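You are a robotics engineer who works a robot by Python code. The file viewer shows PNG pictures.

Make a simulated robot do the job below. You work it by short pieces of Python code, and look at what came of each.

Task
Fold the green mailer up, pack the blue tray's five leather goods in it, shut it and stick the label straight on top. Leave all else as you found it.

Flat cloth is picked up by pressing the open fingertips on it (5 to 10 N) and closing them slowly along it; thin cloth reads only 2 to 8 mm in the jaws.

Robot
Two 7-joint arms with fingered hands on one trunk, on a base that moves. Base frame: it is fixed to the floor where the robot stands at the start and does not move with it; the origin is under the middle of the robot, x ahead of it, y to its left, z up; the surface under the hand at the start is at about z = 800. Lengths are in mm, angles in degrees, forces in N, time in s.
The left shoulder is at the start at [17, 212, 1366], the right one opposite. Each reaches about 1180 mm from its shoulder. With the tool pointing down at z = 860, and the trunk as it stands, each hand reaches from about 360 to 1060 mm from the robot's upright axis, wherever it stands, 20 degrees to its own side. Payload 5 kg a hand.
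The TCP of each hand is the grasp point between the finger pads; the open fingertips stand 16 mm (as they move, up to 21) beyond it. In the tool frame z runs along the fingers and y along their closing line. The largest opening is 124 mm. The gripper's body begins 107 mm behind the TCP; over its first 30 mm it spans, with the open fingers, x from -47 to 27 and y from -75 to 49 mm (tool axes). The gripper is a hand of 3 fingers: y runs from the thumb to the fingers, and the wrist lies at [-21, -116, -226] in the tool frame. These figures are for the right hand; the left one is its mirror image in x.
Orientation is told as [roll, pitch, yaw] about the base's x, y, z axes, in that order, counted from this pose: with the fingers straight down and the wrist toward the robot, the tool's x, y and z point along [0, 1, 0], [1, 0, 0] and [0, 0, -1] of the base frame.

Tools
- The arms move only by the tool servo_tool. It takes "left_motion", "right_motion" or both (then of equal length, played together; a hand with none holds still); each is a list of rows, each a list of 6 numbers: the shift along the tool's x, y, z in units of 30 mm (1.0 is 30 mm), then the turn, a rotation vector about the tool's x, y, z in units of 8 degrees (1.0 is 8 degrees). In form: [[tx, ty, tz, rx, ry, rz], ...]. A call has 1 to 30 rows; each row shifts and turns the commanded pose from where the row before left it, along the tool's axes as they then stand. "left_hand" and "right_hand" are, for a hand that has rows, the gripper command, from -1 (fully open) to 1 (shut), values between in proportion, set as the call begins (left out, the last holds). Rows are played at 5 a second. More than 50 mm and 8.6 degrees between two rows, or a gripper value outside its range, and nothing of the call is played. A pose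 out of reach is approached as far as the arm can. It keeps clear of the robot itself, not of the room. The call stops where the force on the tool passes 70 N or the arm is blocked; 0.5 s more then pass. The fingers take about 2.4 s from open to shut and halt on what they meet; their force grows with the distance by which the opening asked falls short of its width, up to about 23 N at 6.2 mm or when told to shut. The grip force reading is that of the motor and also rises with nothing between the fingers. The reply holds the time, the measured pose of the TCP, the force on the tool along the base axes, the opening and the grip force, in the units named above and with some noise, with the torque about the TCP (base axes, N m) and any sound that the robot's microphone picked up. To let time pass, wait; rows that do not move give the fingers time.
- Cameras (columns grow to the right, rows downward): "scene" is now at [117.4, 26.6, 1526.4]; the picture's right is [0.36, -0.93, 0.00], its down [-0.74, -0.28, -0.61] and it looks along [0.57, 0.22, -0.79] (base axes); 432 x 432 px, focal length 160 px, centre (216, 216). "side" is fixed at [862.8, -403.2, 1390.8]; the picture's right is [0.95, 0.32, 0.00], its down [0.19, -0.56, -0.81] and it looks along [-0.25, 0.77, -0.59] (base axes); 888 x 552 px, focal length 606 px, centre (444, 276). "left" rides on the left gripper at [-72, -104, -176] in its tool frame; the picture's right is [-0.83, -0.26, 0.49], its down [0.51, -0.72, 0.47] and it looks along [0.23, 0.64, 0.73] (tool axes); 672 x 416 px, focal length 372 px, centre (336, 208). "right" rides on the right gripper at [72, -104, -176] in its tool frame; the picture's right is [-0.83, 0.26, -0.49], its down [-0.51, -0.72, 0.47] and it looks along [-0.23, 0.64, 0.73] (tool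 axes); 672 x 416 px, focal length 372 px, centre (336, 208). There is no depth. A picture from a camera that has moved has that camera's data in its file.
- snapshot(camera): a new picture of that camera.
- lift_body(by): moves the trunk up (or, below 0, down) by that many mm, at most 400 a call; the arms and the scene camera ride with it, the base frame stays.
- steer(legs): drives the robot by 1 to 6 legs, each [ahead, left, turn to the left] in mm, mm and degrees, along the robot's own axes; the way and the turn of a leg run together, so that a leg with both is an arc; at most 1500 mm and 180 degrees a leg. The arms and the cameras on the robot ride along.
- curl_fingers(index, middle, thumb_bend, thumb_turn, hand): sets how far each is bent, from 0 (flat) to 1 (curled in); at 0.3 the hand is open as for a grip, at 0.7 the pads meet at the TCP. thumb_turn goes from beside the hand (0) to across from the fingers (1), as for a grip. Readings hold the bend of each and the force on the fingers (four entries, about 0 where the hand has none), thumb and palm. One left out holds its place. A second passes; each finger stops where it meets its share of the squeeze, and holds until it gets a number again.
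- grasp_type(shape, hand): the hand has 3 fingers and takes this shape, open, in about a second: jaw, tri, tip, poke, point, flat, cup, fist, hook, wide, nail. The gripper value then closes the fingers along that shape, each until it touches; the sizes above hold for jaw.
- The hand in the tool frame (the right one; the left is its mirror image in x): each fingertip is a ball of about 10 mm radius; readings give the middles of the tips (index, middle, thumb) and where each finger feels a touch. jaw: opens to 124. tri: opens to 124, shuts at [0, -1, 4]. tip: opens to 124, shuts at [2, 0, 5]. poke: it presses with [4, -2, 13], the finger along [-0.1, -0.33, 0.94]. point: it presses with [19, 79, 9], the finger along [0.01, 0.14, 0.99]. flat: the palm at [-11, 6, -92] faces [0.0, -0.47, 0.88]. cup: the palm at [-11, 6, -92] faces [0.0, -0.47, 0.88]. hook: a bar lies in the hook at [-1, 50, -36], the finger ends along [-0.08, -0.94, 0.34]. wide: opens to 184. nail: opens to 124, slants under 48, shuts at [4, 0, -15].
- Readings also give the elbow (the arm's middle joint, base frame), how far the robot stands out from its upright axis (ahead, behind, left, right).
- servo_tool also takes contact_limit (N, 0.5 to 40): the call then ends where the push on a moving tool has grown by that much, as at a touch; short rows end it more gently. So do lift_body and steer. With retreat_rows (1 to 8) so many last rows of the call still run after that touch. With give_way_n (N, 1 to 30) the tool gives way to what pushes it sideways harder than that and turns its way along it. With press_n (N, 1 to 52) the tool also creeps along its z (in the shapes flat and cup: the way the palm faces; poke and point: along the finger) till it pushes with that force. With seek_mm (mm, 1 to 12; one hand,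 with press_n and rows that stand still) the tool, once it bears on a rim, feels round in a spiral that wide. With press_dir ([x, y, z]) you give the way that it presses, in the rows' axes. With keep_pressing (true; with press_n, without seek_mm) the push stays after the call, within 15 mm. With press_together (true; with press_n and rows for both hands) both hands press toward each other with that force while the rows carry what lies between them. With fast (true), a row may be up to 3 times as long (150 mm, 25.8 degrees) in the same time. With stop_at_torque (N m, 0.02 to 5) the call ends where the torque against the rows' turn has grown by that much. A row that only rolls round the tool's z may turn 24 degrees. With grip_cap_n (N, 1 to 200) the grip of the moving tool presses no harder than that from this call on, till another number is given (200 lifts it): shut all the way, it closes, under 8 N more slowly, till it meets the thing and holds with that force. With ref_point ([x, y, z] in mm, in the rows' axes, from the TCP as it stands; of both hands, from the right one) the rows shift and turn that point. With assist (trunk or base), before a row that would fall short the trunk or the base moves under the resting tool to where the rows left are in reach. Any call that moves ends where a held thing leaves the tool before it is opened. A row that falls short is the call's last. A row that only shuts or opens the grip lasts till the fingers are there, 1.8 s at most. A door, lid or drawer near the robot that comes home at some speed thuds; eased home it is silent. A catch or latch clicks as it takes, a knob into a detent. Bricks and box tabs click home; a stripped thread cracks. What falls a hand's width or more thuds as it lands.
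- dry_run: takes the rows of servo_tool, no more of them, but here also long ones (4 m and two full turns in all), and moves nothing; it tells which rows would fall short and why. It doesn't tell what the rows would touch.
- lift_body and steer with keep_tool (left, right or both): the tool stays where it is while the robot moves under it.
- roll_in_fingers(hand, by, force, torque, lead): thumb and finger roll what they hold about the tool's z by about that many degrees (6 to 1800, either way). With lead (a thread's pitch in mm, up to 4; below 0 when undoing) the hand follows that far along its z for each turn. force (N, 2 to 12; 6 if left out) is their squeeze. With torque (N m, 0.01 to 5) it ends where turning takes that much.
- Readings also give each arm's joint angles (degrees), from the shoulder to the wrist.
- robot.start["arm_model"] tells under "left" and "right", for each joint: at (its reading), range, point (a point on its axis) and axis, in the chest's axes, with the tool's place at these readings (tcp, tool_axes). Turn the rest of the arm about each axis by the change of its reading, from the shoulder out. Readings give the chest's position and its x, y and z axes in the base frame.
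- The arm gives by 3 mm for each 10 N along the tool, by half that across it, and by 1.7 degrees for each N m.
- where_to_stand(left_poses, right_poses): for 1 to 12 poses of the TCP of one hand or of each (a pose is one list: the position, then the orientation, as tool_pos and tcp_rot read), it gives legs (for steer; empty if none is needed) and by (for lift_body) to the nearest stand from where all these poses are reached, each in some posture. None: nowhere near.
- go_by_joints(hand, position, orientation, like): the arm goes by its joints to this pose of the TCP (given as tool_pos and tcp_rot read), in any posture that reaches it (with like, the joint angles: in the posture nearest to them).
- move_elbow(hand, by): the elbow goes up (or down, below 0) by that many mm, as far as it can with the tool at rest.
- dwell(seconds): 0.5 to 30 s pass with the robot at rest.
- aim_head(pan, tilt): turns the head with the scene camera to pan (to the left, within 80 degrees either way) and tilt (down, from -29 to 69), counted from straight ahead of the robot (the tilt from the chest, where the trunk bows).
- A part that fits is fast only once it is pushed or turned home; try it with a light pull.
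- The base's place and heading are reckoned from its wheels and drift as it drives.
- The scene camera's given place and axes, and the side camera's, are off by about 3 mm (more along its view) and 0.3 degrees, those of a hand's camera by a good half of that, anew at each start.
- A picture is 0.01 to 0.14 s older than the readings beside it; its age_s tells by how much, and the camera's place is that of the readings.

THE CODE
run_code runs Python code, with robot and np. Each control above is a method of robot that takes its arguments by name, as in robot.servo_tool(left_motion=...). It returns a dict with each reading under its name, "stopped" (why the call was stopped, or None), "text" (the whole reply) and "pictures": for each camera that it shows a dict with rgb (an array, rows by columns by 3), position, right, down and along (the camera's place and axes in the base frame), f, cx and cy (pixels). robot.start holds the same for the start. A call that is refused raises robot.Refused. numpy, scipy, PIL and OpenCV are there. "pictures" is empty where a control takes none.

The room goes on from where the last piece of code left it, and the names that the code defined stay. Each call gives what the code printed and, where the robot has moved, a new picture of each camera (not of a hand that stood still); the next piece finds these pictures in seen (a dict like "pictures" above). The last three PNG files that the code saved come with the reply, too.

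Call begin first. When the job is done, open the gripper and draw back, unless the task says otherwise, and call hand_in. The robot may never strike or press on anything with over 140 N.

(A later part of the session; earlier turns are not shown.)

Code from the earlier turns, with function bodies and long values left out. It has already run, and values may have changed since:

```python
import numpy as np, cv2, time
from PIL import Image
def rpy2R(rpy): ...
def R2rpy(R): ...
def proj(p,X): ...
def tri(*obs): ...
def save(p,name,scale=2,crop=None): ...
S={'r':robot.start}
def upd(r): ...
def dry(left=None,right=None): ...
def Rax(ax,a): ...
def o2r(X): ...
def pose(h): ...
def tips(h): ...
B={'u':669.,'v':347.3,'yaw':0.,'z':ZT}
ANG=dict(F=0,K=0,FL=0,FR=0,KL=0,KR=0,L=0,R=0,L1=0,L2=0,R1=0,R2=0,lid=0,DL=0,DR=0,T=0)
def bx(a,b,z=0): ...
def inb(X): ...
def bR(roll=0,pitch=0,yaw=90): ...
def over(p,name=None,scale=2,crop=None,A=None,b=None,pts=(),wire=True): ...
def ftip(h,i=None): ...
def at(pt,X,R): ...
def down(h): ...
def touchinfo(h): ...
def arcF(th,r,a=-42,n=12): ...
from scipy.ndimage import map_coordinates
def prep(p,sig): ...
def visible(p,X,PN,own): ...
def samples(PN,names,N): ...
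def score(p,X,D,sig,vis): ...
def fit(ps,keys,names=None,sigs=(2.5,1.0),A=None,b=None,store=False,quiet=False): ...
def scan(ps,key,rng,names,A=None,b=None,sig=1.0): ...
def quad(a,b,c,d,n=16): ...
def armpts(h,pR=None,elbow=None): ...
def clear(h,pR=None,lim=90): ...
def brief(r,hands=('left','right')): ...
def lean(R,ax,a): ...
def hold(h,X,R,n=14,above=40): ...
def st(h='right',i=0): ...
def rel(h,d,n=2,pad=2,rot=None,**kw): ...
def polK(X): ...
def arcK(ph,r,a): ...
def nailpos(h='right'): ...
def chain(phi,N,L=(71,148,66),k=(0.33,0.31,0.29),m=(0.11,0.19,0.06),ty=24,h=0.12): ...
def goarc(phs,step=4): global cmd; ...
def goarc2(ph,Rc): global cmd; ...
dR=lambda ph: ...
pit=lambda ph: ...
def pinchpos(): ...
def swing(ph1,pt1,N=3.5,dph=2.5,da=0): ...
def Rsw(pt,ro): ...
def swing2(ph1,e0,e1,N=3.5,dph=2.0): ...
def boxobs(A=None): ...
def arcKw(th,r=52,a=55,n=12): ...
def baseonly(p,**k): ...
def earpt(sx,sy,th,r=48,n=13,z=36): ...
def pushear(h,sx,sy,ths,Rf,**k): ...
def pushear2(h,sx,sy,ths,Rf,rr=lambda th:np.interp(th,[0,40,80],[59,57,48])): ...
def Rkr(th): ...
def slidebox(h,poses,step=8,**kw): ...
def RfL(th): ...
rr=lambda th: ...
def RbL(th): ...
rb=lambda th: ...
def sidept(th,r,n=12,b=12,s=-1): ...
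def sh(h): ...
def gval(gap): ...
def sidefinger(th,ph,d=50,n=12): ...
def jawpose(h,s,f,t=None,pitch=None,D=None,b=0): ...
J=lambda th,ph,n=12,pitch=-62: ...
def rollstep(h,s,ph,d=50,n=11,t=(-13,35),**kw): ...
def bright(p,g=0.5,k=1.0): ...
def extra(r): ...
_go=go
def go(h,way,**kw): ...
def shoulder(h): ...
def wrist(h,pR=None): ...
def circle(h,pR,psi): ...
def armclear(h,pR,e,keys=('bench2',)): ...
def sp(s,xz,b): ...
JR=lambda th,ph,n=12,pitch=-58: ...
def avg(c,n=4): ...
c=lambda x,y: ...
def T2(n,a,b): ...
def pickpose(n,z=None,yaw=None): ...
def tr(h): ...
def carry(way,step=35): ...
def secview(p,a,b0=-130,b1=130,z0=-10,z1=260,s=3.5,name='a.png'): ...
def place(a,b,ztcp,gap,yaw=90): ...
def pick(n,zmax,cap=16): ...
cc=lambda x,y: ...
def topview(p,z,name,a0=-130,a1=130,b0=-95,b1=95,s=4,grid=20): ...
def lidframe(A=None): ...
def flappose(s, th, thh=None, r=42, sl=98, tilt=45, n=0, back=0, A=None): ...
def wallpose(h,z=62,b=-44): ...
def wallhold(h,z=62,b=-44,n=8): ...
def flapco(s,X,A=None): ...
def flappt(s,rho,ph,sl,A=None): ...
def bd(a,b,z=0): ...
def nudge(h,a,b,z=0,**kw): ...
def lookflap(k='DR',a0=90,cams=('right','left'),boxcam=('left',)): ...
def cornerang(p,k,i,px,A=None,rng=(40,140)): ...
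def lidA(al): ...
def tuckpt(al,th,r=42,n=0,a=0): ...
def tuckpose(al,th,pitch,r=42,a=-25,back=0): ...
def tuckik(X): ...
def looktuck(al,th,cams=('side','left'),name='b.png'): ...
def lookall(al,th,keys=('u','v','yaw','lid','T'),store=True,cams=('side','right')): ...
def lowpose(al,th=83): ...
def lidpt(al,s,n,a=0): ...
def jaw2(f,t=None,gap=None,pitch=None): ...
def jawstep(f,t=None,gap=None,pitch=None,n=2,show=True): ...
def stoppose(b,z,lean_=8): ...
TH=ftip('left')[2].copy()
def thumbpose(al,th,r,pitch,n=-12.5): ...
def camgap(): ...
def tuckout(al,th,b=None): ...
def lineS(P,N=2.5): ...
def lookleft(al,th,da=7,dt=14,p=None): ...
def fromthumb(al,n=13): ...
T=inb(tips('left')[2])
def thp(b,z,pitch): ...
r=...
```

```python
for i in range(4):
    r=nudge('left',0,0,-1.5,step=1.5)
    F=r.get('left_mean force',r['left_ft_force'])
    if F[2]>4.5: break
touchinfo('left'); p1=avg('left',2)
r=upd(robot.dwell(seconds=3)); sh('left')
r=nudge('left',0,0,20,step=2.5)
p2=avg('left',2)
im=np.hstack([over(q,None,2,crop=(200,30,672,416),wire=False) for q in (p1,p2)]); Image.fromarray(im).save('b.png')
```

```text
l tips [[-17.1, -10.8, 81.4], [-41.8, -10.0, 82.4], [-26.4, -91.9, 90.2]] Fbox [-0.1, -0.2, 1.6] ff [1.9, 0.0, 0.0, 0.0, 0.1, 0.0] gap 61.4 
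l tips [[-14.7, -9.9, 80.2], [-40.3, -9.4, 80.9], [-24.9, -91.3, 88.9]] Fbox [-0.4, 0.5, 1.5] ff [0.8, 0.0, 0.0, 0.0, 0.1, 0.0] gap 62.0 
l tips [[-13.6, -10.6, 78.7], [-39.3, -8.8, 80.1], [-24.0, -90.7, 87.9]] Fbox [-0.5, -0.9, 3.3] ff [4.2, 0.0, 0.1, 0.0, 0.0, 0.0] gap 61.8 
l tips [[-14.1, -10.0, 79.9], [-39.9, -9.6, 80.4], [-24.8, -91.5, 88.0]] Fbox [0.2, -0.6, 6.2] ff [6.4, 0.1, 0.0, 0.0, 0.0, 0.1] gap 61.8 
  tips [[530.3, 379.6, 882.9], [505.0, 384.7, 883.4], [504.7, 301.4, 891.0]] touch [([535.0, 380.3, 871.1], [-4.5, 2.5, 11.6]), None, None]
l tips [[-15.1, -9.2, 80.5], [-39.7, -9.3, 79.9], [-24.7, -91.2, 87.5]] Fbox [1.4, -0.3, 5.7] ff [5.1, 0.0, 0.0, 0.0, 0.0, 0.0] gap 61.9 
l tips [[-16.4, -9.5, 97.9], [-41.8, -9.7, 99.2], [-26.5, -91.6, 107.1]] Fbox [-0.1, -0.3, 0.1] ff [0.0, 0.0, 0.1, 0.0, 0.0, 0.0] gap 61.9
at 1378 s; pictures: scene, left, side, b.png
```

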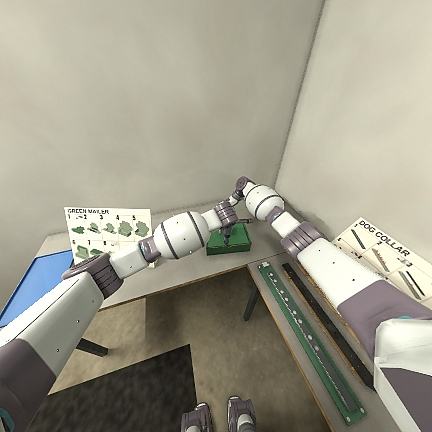

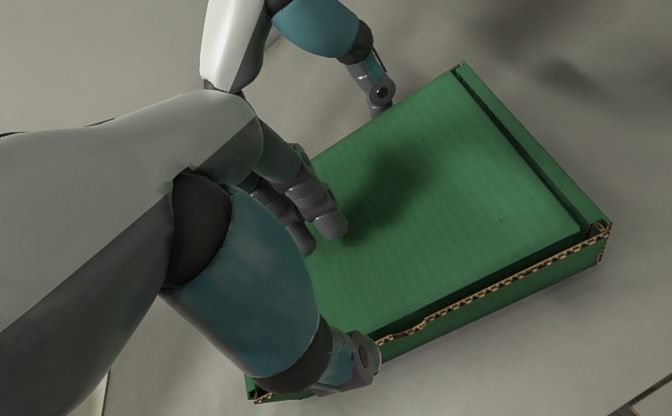

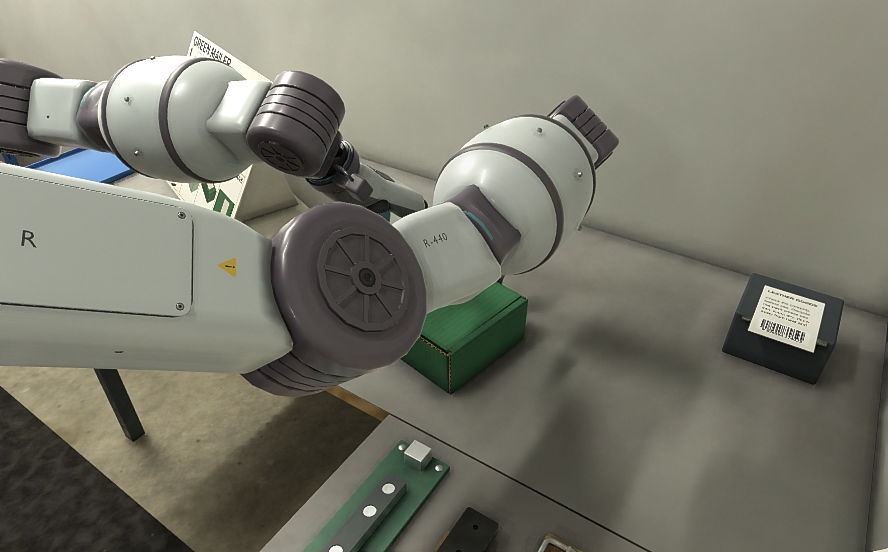

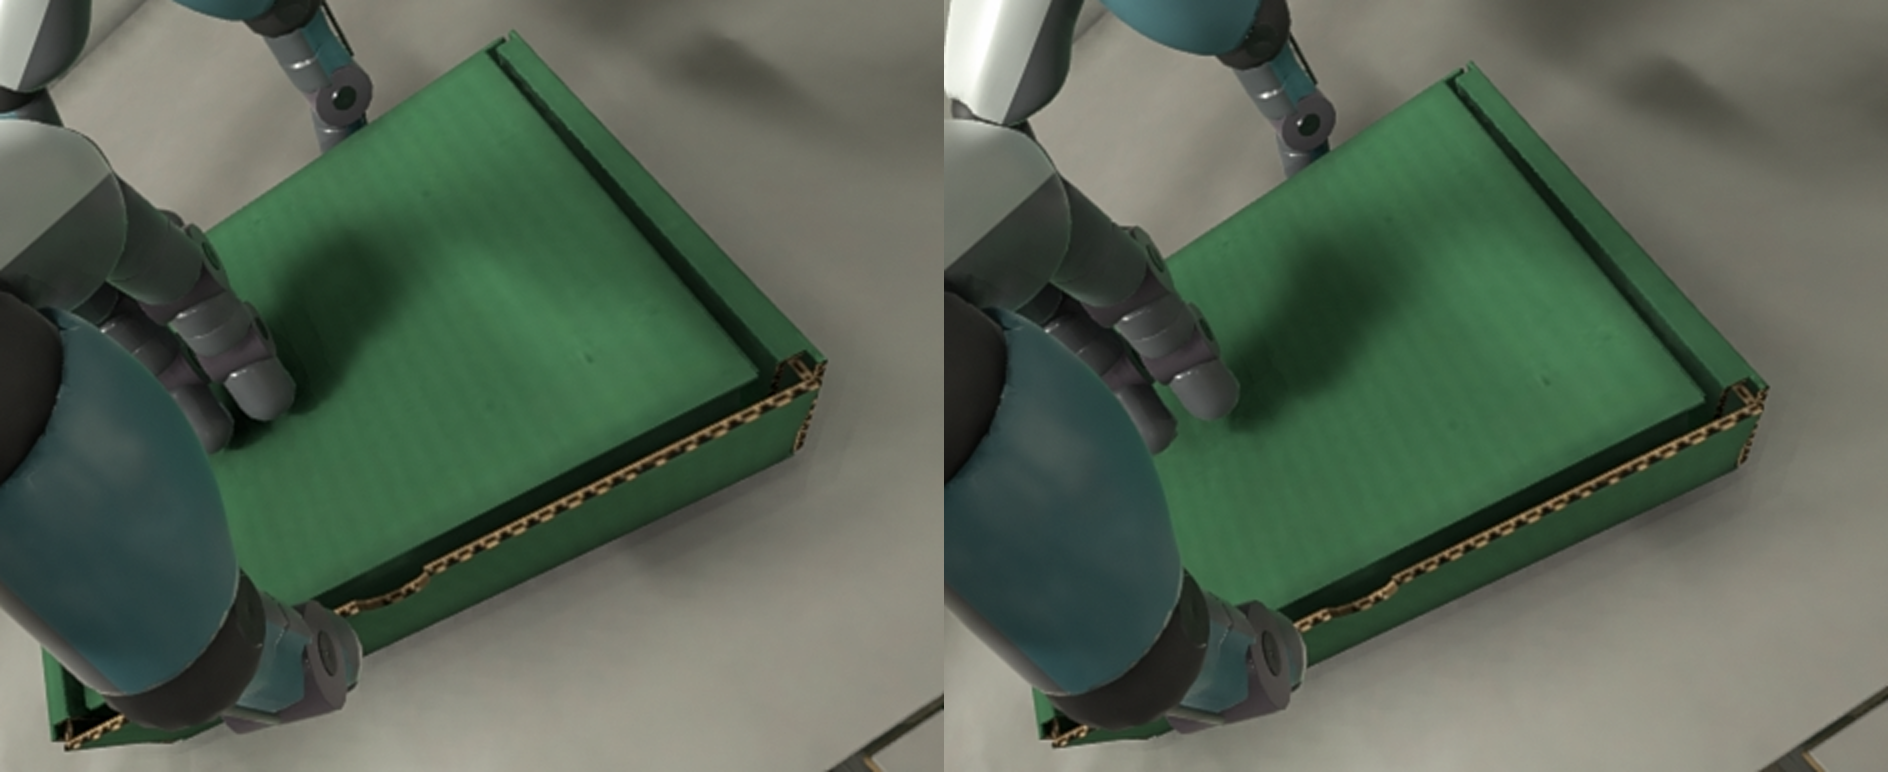

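```python
ANG.update(lidA(-1)); ANG['T']=87
go('left',(bx(-110,-120,170),bR(0,0,80)),step=15,fresh=True,show=False)
nudge('right',0,14,3,step=4,show=False)
nudge('right',0,10,95,step=12,show=False)
go('right',[(bx(150,110,175),bR(0,0,165))],step=20,show=False)
go('right',[(np.array([850,400,1010.]),rpy2R((0,0,110)))],step=20,astep=5,show=False); brief(S['r'])
ps={c:avg(c,3) for c in ('side','left','right')}
save(ps['right'],'a.png',2); save(ps['left'],'b.png',2)
```

```text
t=1389.0 stopped=None
  left: pos=[416.0, 289.6, 970.9] rot=[0.0, -0.1, 69.4] F=[0.0, -0.2, 0.1] gap=61.9 ff=[0.0, 0.0, 0.0, 0.0, 0.1, 0.1] J=[65, 31, -72, 118, 28, -87, 66] elb=[-81, 154, 1123]
  right: pos=[850.4, 401.2, 1010.2] rot=[0.2, 0.3, 110.3] F=[0.3, 0.0, -0.1] gap=69.1 ff=[0.0, 0.0, 0.0, 0.1, 0.1, 0.1] J=[52, 48, -25, 80, 68, -72, -22] elb=[872, -128, 1139]
   near left ['knuck-box:79']
at 1389 s; pictures: scene, right, left, side, a.png, b.png
```

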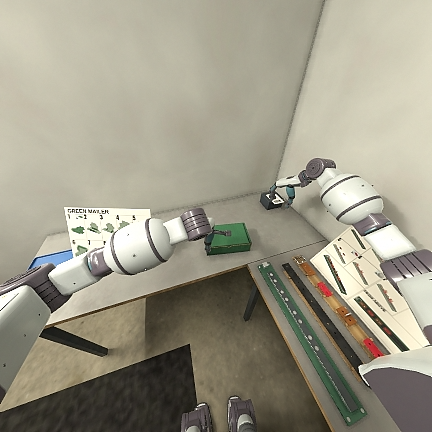

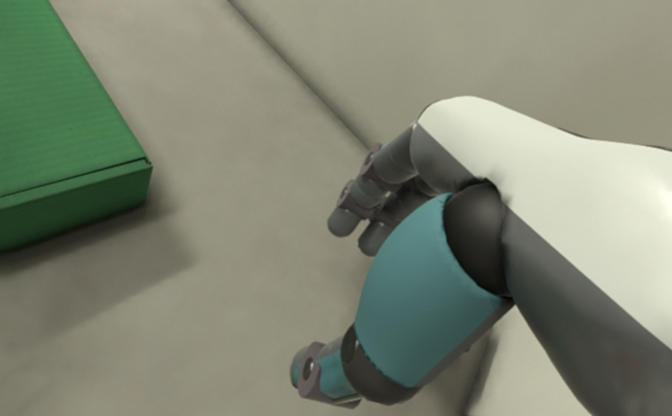

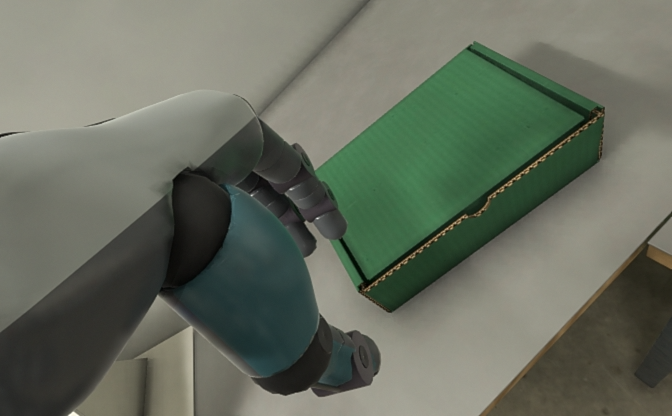

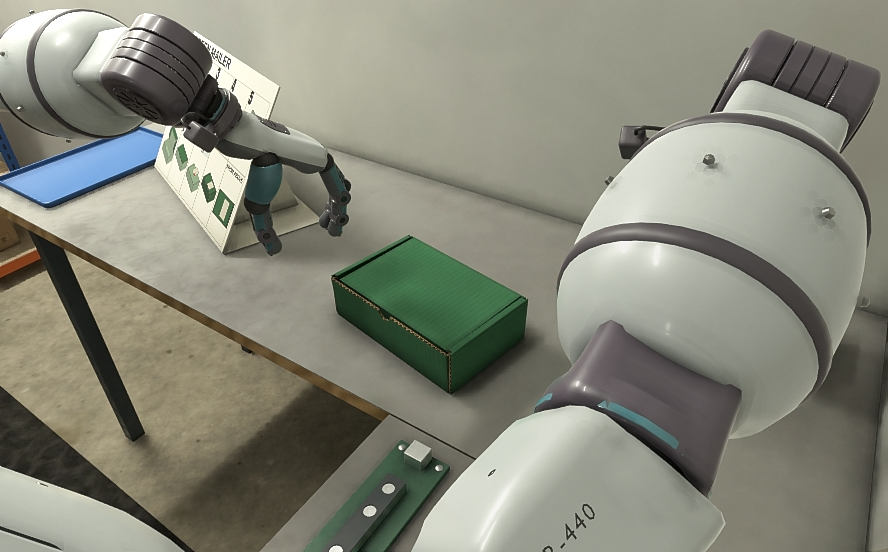

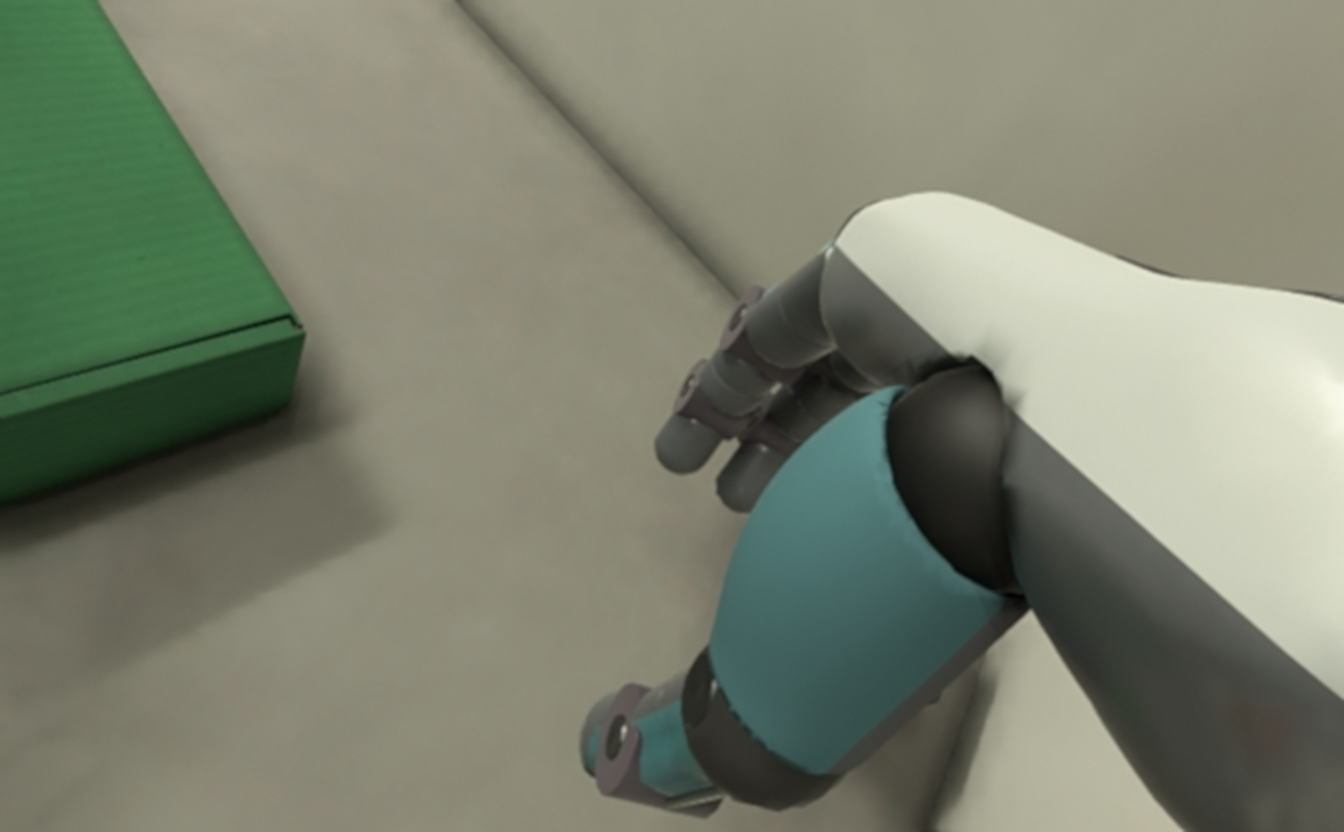

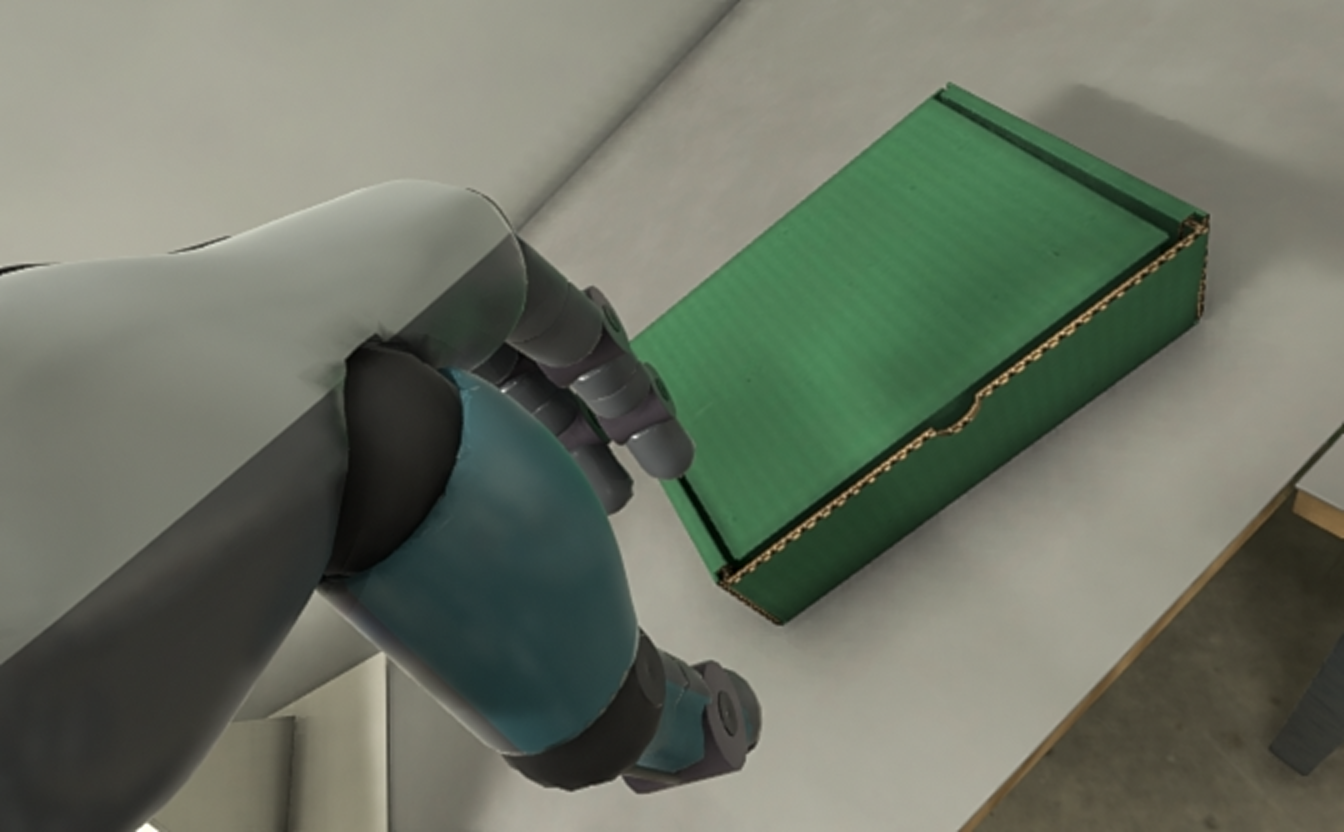

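```python
CAMP={'right':np.array([72,-104,-176.]),'left':np.array([-72,-104,-176.])}
CAX={'right':np.array([[-0.83,0.26,-0.49],[-0.51,-0.72,0.47],[-0.23,0.64,0.73]]),'left':np.array([[-0.83,-0.26,0.49],[0.51,-0.72,0.47],[0.23,0.64,0.73]])}
def viewpose(h,X,R,px,dist):
    R=rpy2R(R) if np.ndim(R)==1 else R
    A=CAX[h]; d=A[2]+A[0]*(px[0]-336)/372+A[1]*(px[1]-208)/372; d/=np.linalg.norm(d)
    return (np.asarray(X,float)-R@(CAMP[h]+dist*d),R)
LC=np.array([975,600,900.])
for rot in ((0,0,40),(0,0,10),(20,0,45),(0,-30,50),(20,-30,60),(30,0,30),(0,-40,70)):
    for px in ((170,150),(330,50)):
        w=viewpose('right',LC,rot,px,260); print(rot,px,w[0].round(),'cam',(w[0]+w[1]@CAMP['right']).round(),'wrist',(w[0]+w[1]@[-21,-116,-226]).round())
```

```text
(0, 0, 40) (170, 150) [1019.  476.  930.] cam [ 894.  464. 1106.] wrist [ 944.  385. 1156.]
(0, 0, 40) (330, 50) [928. 467. 853.] cam [ 802.  455. 1029.] wrist [ 853.  376. 1079.]
(0, 0, 10) (170, 150) [951. 470. 930.] cam [ 836.  523. 1106.] wrist [ 841.  429. 1156.]
(0, 0, 10) (330, 50) [868. 508. 853.] cam [ 753.  561. 1029.] wrist [ 757.  467. 1079.]
(20, 0, 45) (170, 150) [1032.  478.  886.] cam [ 953.  410. 1076.] wrist [1019.  327. 1091.]
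(20, 0, 45) (330, 50) [925. 477. 831.] cam [ 847.  409. 1021.] wrist [ 912.  327. 1036.]
(0, -30, 50) (170, 150) [1035.  479.  903.] cam [ 865.  388. 1004.] wrist [ 914.  302. 1041.]
(0, -30, 50) (330, 50) [977. 491. 798.] cam [808. 401. 899.] wrist [856. 314. 936.]
(20, -30, 60) (170, 150) [1068.  508.  865.] cam [969. 352. 977.] wrist [1051.  284.  985.]
(20, -30, 60) (330, 50) [984. 513. 780.] cam [885. 356. 892.] wrist [967. 288. 899.]
(30, 0, 30) (170, 150) [996. 471. 864.] cam [ 919.  397. 1053.] wrist [ 962.  300. 1049.]
(30, 0, 30) (330, 50) [889. 505. 823.] cam [ 812.  431. 1012.] wrist [ 854.  334. 1009.]
(0, -40, 70) (170, 150) [1073.  507.  894.] cam [939. 350. 962.] wrist [1012.  279.  992.]
(0, -40, 70) (330, 50) [1021.  516.  786.] cam [887. 360. 854.] wrist [961. 289. 884.]
at 1389 s; pictures: none, as the robot has not moved
```

```python
LV=[]
w=(np.array([930,420,990.]),rpy2R((10,-5,45)))
dry(right=[w])
go('right',[(np.array([890,410,1005.]),rpy2R((5,0,75)))],step=20,astep=5,show=False); brief(S['r'],('right',))
go('right',w,step=20,astep=5,show=False); brief(S['r'],('right',))
LV.append(avg('right',4)); save(LV[-1],'a.png',2)
```

```text
every row is in reach
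right fingertips at the last pose, as now bent (base frame): [[1059.0, 178.0, 991.0], [1071.0, 156.0, 987.0], [984.0, 126.0, 982.0]]
t=1391.0 stopped=None
  right: pos=[890.3, 407.7, 1006.6] rot=[4.9, -0.1, 74.6] F=[0.2, -0.3, 0.0] gap=69.1 ff=[0.0, 0.0, 0.0, 0.1, 0.1, 0.0] J=[49, 49, -23, 83, 49, -69, 18] elb=[872, -144, 1127]
t=1393.0 stopped=None
  right: pos=[932.0, 422.3, 989.7] rot=[10.0, -5.4, 45.1] F=[-0.1, -0.2, 0.2] gap=69.1 ff=[0.0, 0.1, 0.0, 0.1, 0.1, 0.0] J=[45, 45, -19, 85, 27, -70, 49] elb=[851, -147, 1093]
at 1393 s; pictures: scene, right, side, a.png
```

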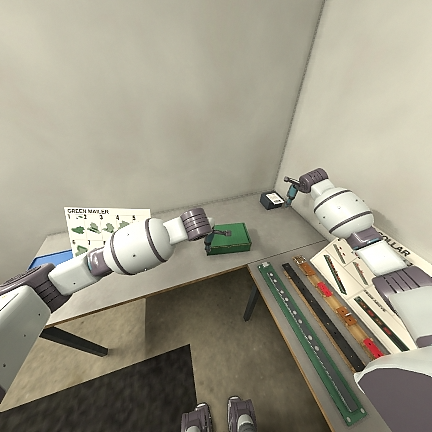

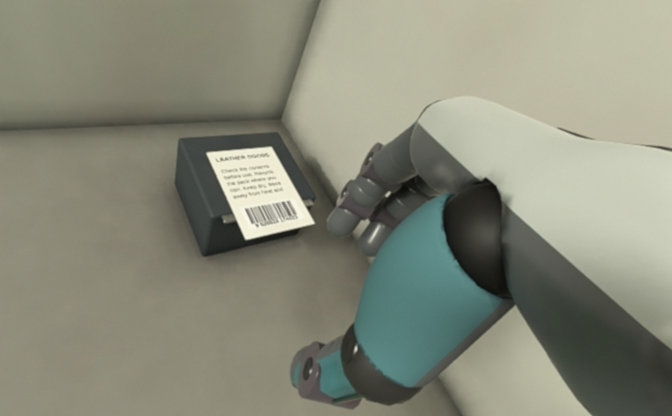

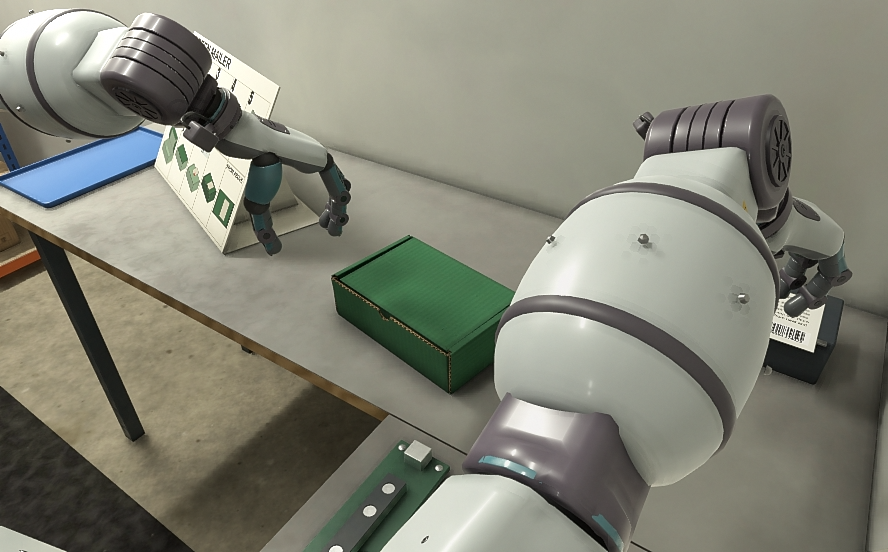

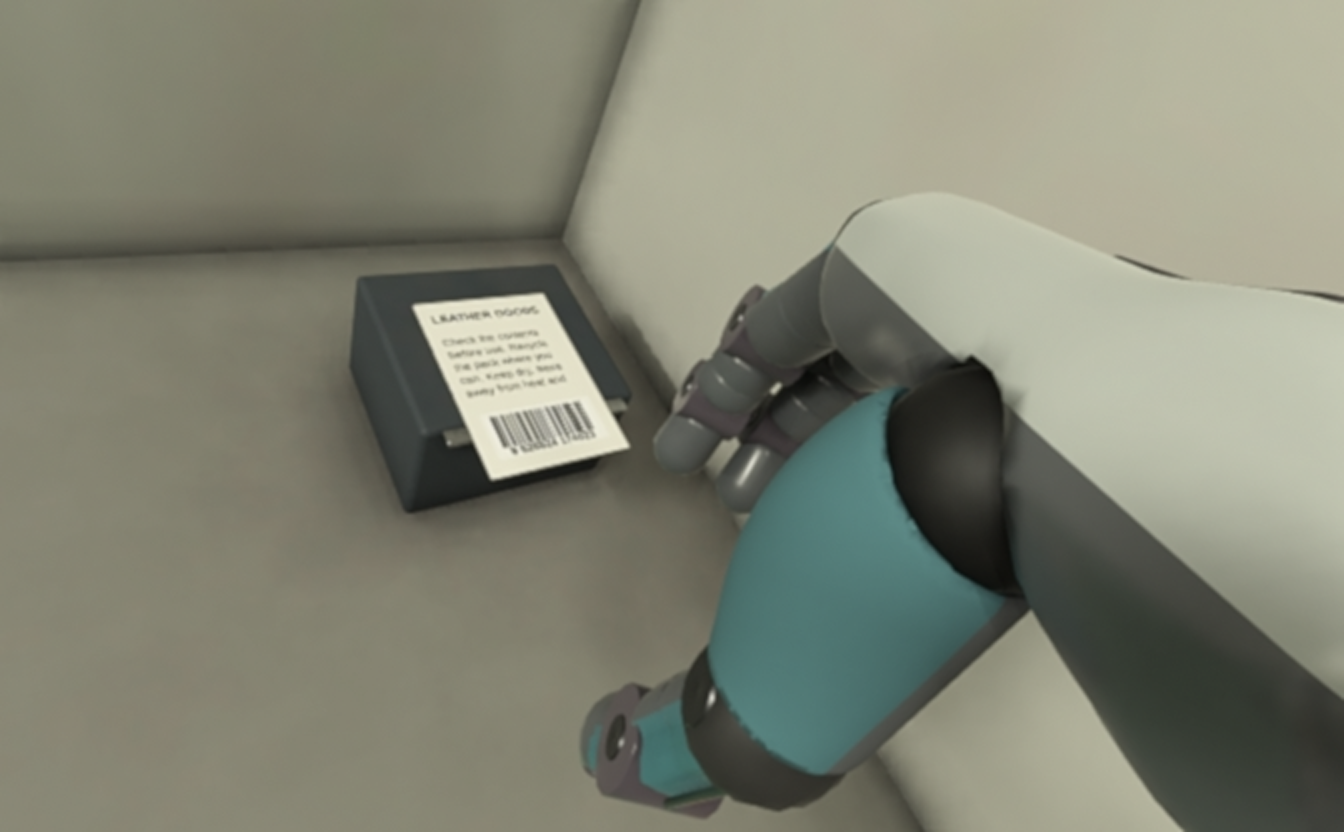

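```python
w=(np.array([815,500,935.]),rpy2R((15,-10,5)))
dry(right=[w])
go('right',[(np.array([870,460,965.]),rpy2R((12,-8,25)))],step=20,astep=5,show=False); brief(S['r'],('right',))
go('right',w,step=20,astep=5,show=False); brief(S['r'],('right',))
LV.append(avg('right',4)); save(LV[-1],'a.png',2); sd=avg('side',4)
from scipy import ndimage as ndi
def labelquad(p,seed,win=140,thr=None,dbg=None):
    im=np.asarray(p['rgb']).astype(np.float32); g=im[...,0]*.5+im[...,2]*.5
    x0,y0=int(seed[0]),int(seed[1]); sub=g[max(0,y0-12):y0+12,max(0,x0-12):x0+12]; hi=np.percentile(sub,90)
    m=g>(thr or 0.8)*hi; m=ndi.binary_opening(m); L,n=ndi.label(m)
    ids=L[max(0,y0-12):y0+12,max(0,x0-12):x0+12].ravel(); k=np.bincount(ids[ids>0]).argmax(); M=ndi.binary_fill_holes(L==k)
    c=max(cv2.findContours(M.astype(np.uint8),cv2.RETR_EXTERNAL,cv2.CHAIN_APPROX_NONE)[0],key=len); hull=cv2.convexHull(c)
    for e in np.arange(1,30,0.5):
        q=cv2.approxPolyDP(hull,e,True)[:,0].astype(float)
        if len(q)<=4: break
    return refinequad(p,q+0.5)
def edgeline(p,a,b,cen,w=4,t0=0.1,t1=0.9):
    im=np.asarray(p['rgb']).astype(np.float32); g=im[...,0]*.5+im[...,2]*.5
    d=(b-a)/np.linalg.norm(b-a); n=np.array([-d[1],d[0]]); n*=np.sign(n@((a+b)/2-cen)); P=[]
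    ss=np.arange(-w,w+.01,0.25)
    for t in np.linspace(t0,t1,40):
        X=a+t*(b-a)+ss[:,None]*n; v=map_coordinates(g,[X[:,1]-.5,X[:,0]-.5],order=1,mode='nearest'); gr=-np.gradient(ndi.gaussian_filter1d(v,2)); j=gr.argmax()
        sel=slice(max(0,j-5),j+6); wt=np.clip(gr[sel],0,None)**2
        if wt.sum()>0: P.append(a+t*(b-a)+n*(ss[sel]@wt/wt.sum()))
    P=np.array(P,np.float32); vx,vy,x,y=cv2.fitLine(P,cv2.DIST_HUBER,0.4,0.01,0.01).ravel(); return np.cross([x,y,1],[x+vx,y+vy,1])
def refinequad(p,q):
    for it in range(2):
        ls=[edgeline(p,q[i],q[(i+1)%4],q.mean(0),4 if it==0 else 2.5) for i in range(4)]
        q=np.array([(lambda v:v[:2]/v[2])(np.cross(ls[i-1],ls[i])) for i in range(4)])
    return q
for p in LV:
    c=proj(p,LC); print(c)
```

```text
every row is in reach
right fingertips at the last pose, as now bent (base frame): [[979.0, 258.0, 940.0], [975.0, 234.0, 933.0], [890.0, 266.0, 923.0]]
t=1394.6 stopped=None
  right: pos=[867.8, 458.6, 964.9] rot=[12.1, -8.1, 25.3] F=[0.0, -0.1, 0.6] gap=69.1 ff=[0.0, 0.0, 0.0, 0.0, 0.0, 0.1] J=[47, 34, -23, 84, 5, -80, 72] elb=[789, -94, 1060]
t=1396.3 stopped=None
  right: pos=[814.8, 500.7, 933.7] rot=[14.7, -9.9, 5.2] F=[0.3, -0.2, -0.0] gap=69.1 ff=[0.0, 0.1, 0.0, 0.1, 0.1, 0.0] J=[52, 22, -26, 74, -13, -90, 90] elb=[706, -23, 1047]
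   near right ['fore-box:65']
[256.99233208 163.97788253]
[281.31315084 139.4870755 ]
at 1396 s; pictures: scene, right, side, a.png
```

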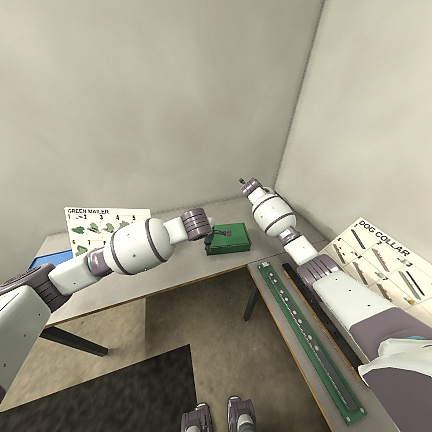

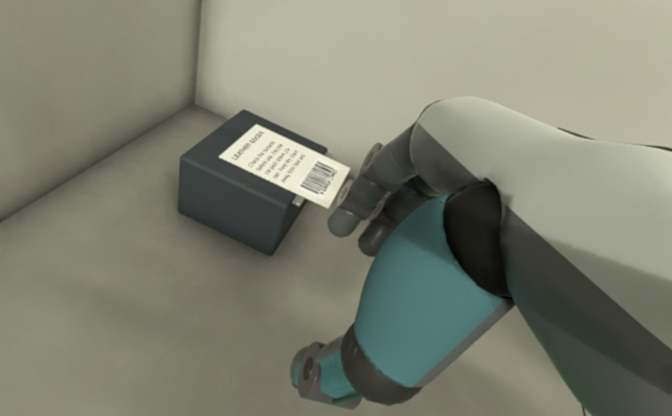

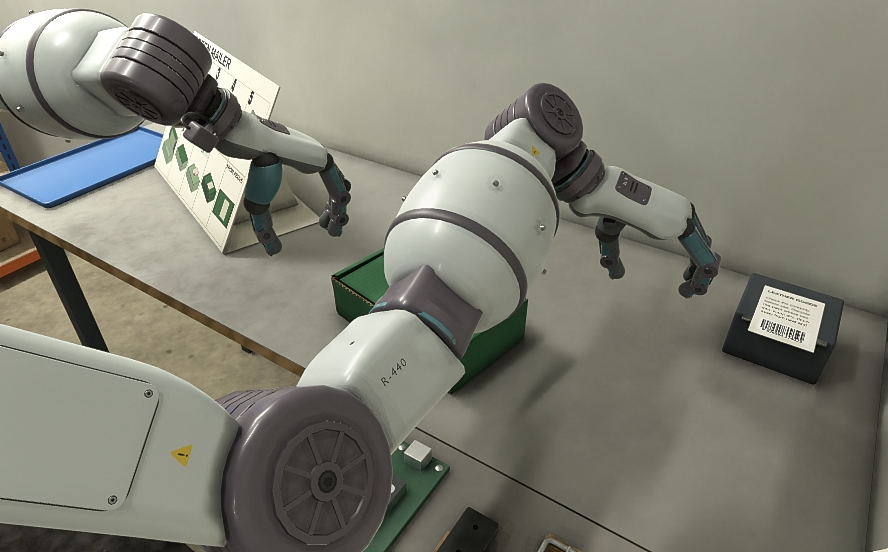

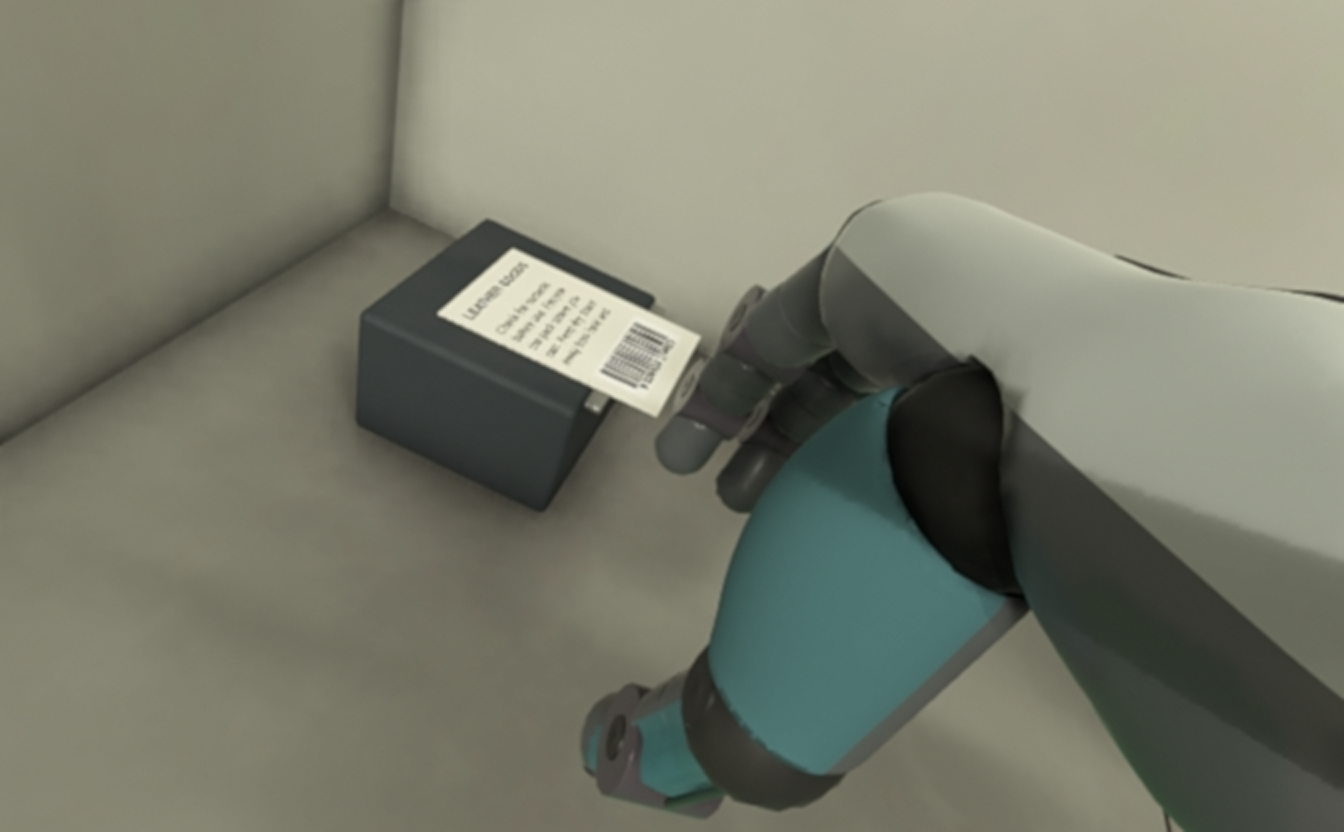

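```python
Q=[refinequad(LV[0],np.array([(413,306),(544,293),(629,447),(492,479)])/2.),
   refinequad(LV[1],np.array([(438,313),(512,248),(700,336),(656,417)])/2.),
   refinequad(sd,np.array([(765,285),(825,301),(815,353),(748,330)],float))]
print([q.round(1).tolist() for q in Q])
P3=LV+[sd]
LB=[]
for i in range(4):
    X,e=tri(*[(p,*q[i]) for p,q in zip(P3,Q)]); X2,e2=tri(*[(p,*q[i]) for p,q in zip(P3[:2],Q[:2])]); LB.append(X); print(X.round(1),np.round(e,1),X2.round(1),np.round(e2,1))
LB=np.array(LB); print([round(np.linalg.norm(LB[i]-LB[(i+1)%4]),1) for i in range(4)])
for n_,a,b in (('FLbot',(408,512),(542,511)),('FLtop',(424,432),(574,412)),('BLtop',(358,278),(363,318)),('BRtop',(556,265),(488,219)),('FRtop',(629,393),(654,297)),('bar a',(446,433),(584,403)),('bar b',(449,446),(597,413))):
    X,e=tri((LV[0],a[0]/2,a[1]/2),(LV[1],b[0]/2,b[1]/2)); print(n_,X.round(1),np.round(e,1))
im=np.hstack([over(LV[0],None,5,crop=(170,120,330,270),wire=False),over(LV[1],None,5,crop=(200,110,360,260),wire=False)]); Image.fromarray(im).save('a.png'); save(sd,'b.png',6,crop=(710,260,860,395))
```

```text
[[[205.8, 152.3], [271.7, 146.6], [315.5, 223.9], [245.6, 240.5]], [[217.9, 157.0], [256.3, 123.8], [350.9, 168.1], [328.3, 208.9]], [[765.0, 285.1], [825.3, 303.7], [813.7, 352.9], [747.6, 330.4]]]
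[943.  647.2 874.9] [1.6 2.2 3.2] [940.5 645.2 875.7] [0.7 0.7]
[1020.1  646.1  875.7] [1.5 1.7 2.6] [1017.2  644.1  876.7] [0.5 0.5]
[1019.1  530.3  875.9] [1.3 1.6 2.6] [1016.8  529.4  876.4] [0.4 0.4]
[942.1 530.9 875.4] [1.5 1.7 3. ] [940.2 530.  875.6] [0.3 0.3]
[np.float64(77.0), np.float64(115.8), np.float64(77.0), np.float64(116.2)]
FLbot [921.1 564.6 802.8] [0.7 0.7]
FLtop [920.2 564.  875.3] [0.5 0.5]
BLtop [920.4 669.8 873. ] [1.3 1.3]
BRtop [1038.1  669.9  873.6] [0.6 0.6]
FRtop [1034.5  563.9  875.4] [0.7 0.7]
bar a [930.8 562.9 873. ] [0.2 0.2]
bar b [929.7 555.6 872.1] [0.5 0.5]
at 1396 s; pictures: a.png, b.png
```

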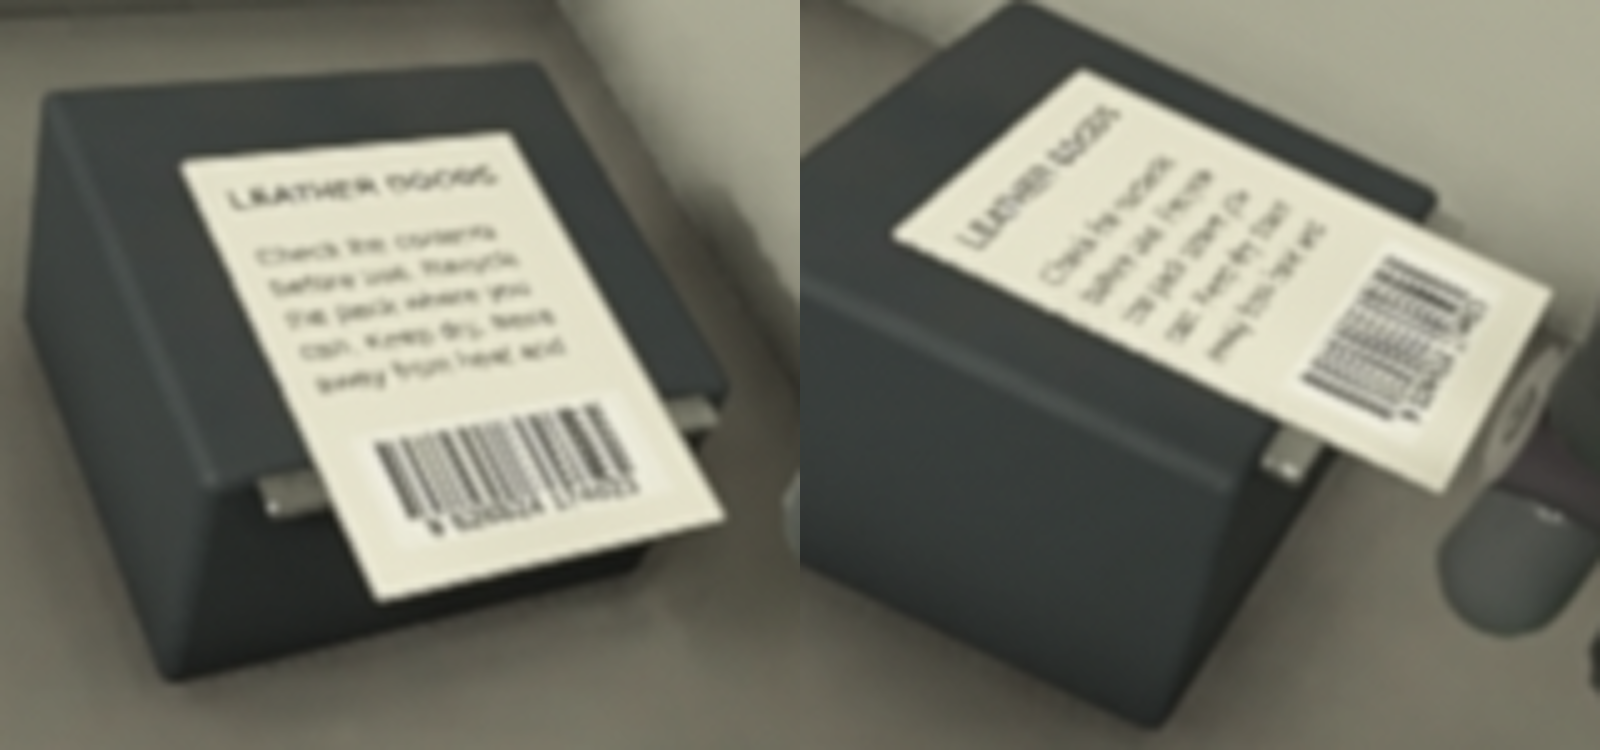

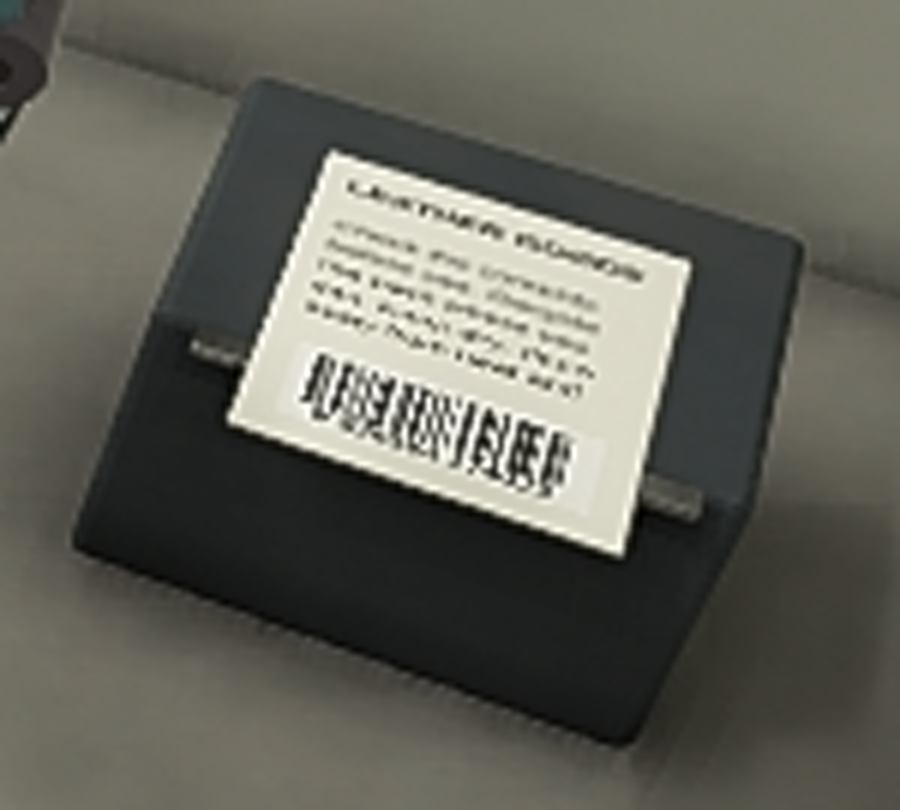

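```python
LAB=dict(u=978.6,v0=529.7,z=876.0)
def labR(yaw=90,pitch=-60,psi=20):
    R=rpy2R((0,pitch,yaw)); return Rax(R[:,1],-psi)@R
R=labR(); print(R.round(2),R2rpy(R).round(1))
def labgrasp(back=0,dz=0,depth=16.5): 
    R=labR(); return at([-1,0,4.5],np.array([LAB['u'],LAB['v0']+depth-back,LAB['z']+dz]),R)
for w in (labgrasp(60,15),labgrasp()):
    print('tcp',w[0].round(),'wrist',(w[0]+w[1]@[-21,-116,-226]).round(),'cam',(w[0]+w[1]@CAMP['right']).round(),'tips',(np.array([[8,22,6],[-16,22,6],[0,-23,4]])@w[1].T+w[0]).round())
print(shoulder('right'))
Rp=labR(90+B['yaw'])
way=[(np.array([880,450,985.]),rpy2R((0,-25,45))),(np.array([930,460,950.]),labR(90,-50)),labgrasp(60,15),labgrasp(),labgrasp(30,60),(bx(20,-45,200),Rp),(bx(20,-45,105),Rp)]
dry(right=way)
print('place wrist',(way[-1][0]+Rp@[-21,-116,-226]).round())
```

```text
[[-0.94  0.    0.34]
 [ 0.3   0.5   0.81]
 [-0.17  0.87 -0.47]] [-20. -60.  90.]
tcp [976. 483. 893.] wrist [919. 235. 902.] cam [848. 309. 873.] tips [[971. 501. 908.]
 [993. 494. 912.]
 [977. 475. 871.]]
tcp [976. 543. 878.] wrist [919. 295. 887.] cam [848. 369. 858.] tips [[971. 561. 893.]
 [993. 554. 897.]
 [977. 535. 856.]]
[ 486.73187403 -309.18450655 1363.41283   ]
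every row is in reach
right fingertips at the last pose, as now bent (base frame): [[651.0, 204.0, 944.0], [668.0, 187.0, 948.0], [636.0, 157.0, 867.0]]
place wrist [455. 106. 917.]
at 1396 s; pictures: scene, side
```

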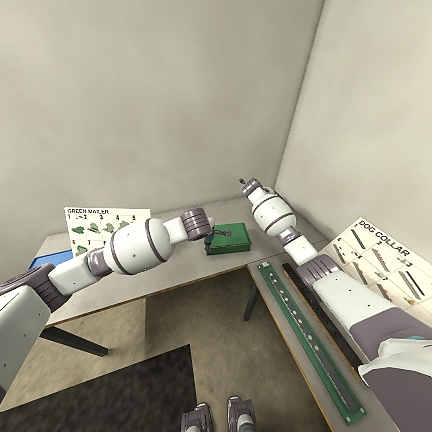

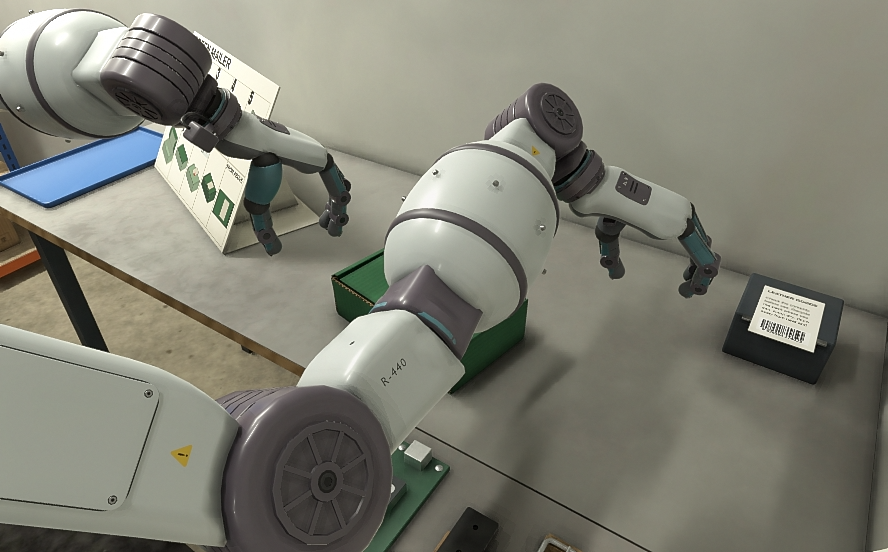

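```python
go('right',[(np.array([850,470,975.]),rpy2R((5,-18,30)))],step=20,astep=5,val=gval(32),show=False,fresh=True); brief(S['r'],('right',))
go('right',[(np.array([905,465,975.]),rpy2R((-5,-35,60)))],step=20,astep=5,show=False); brief(S['r'],('right',))
go('right',[(np.array([955,480,945.]),labR(88,-52))],step=15,astep=4,show=False); brief(S['r'],('right',))
print(armclear('right',pose('right'),o2r(S['r']['right_elbow']),('dog',)),armclear('right',pose('right'),o2r(S['r']['right_elbow']),('bench2',)))
```

```text
t=1398.0 stopped=None
  right: pos=[850.1, 470.7, 975.6] rot=[5.1, -17.8, 29.5] F=[-0.2, -0.1, -0.0] gap=30.2 ff=[0.0, 0.1, 0.1, 0.1, 0.1, 0.0] J=[49, 34, -30, 86, -5, -81, 71] elb=[784, -81, 1062]
t=1400.0 stopped=None
  right: pos=[904.7, 463.4, 974.1] rot=[-4.8, -35.2, 60.0] F=[0.2, -0.2, -0.1] gap=30.3 ff=[0.1, 0.0, 0.1, 0.1, 0.0, 0.0] J=[42, 47, -34, 89, -9, -50, 65] elb=[854, -172, 1089]
   near right ['cam-box:88']
t=1402.1 stopped=None
  right: pos=[953.9, 481.3, 945.6] rot=[-20.1, -51.9, 88.2] F=[-0.0, 0.0, 0.3] gap=30.3 ff=[0.0, 0.0, 0.0, 0.0, 0.1, 0.0] J=[32, 38, -14, 75, -55, -9, 83] elb=[799, -195, 1017]
   near right ['fore-dog:66', 'fore-bench2:72']
(np.float64(65.57692362270484), 'fore') (np.float64(72.49538432879154), 'fore')
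at 1402 s; pictures: scene, right, side
```

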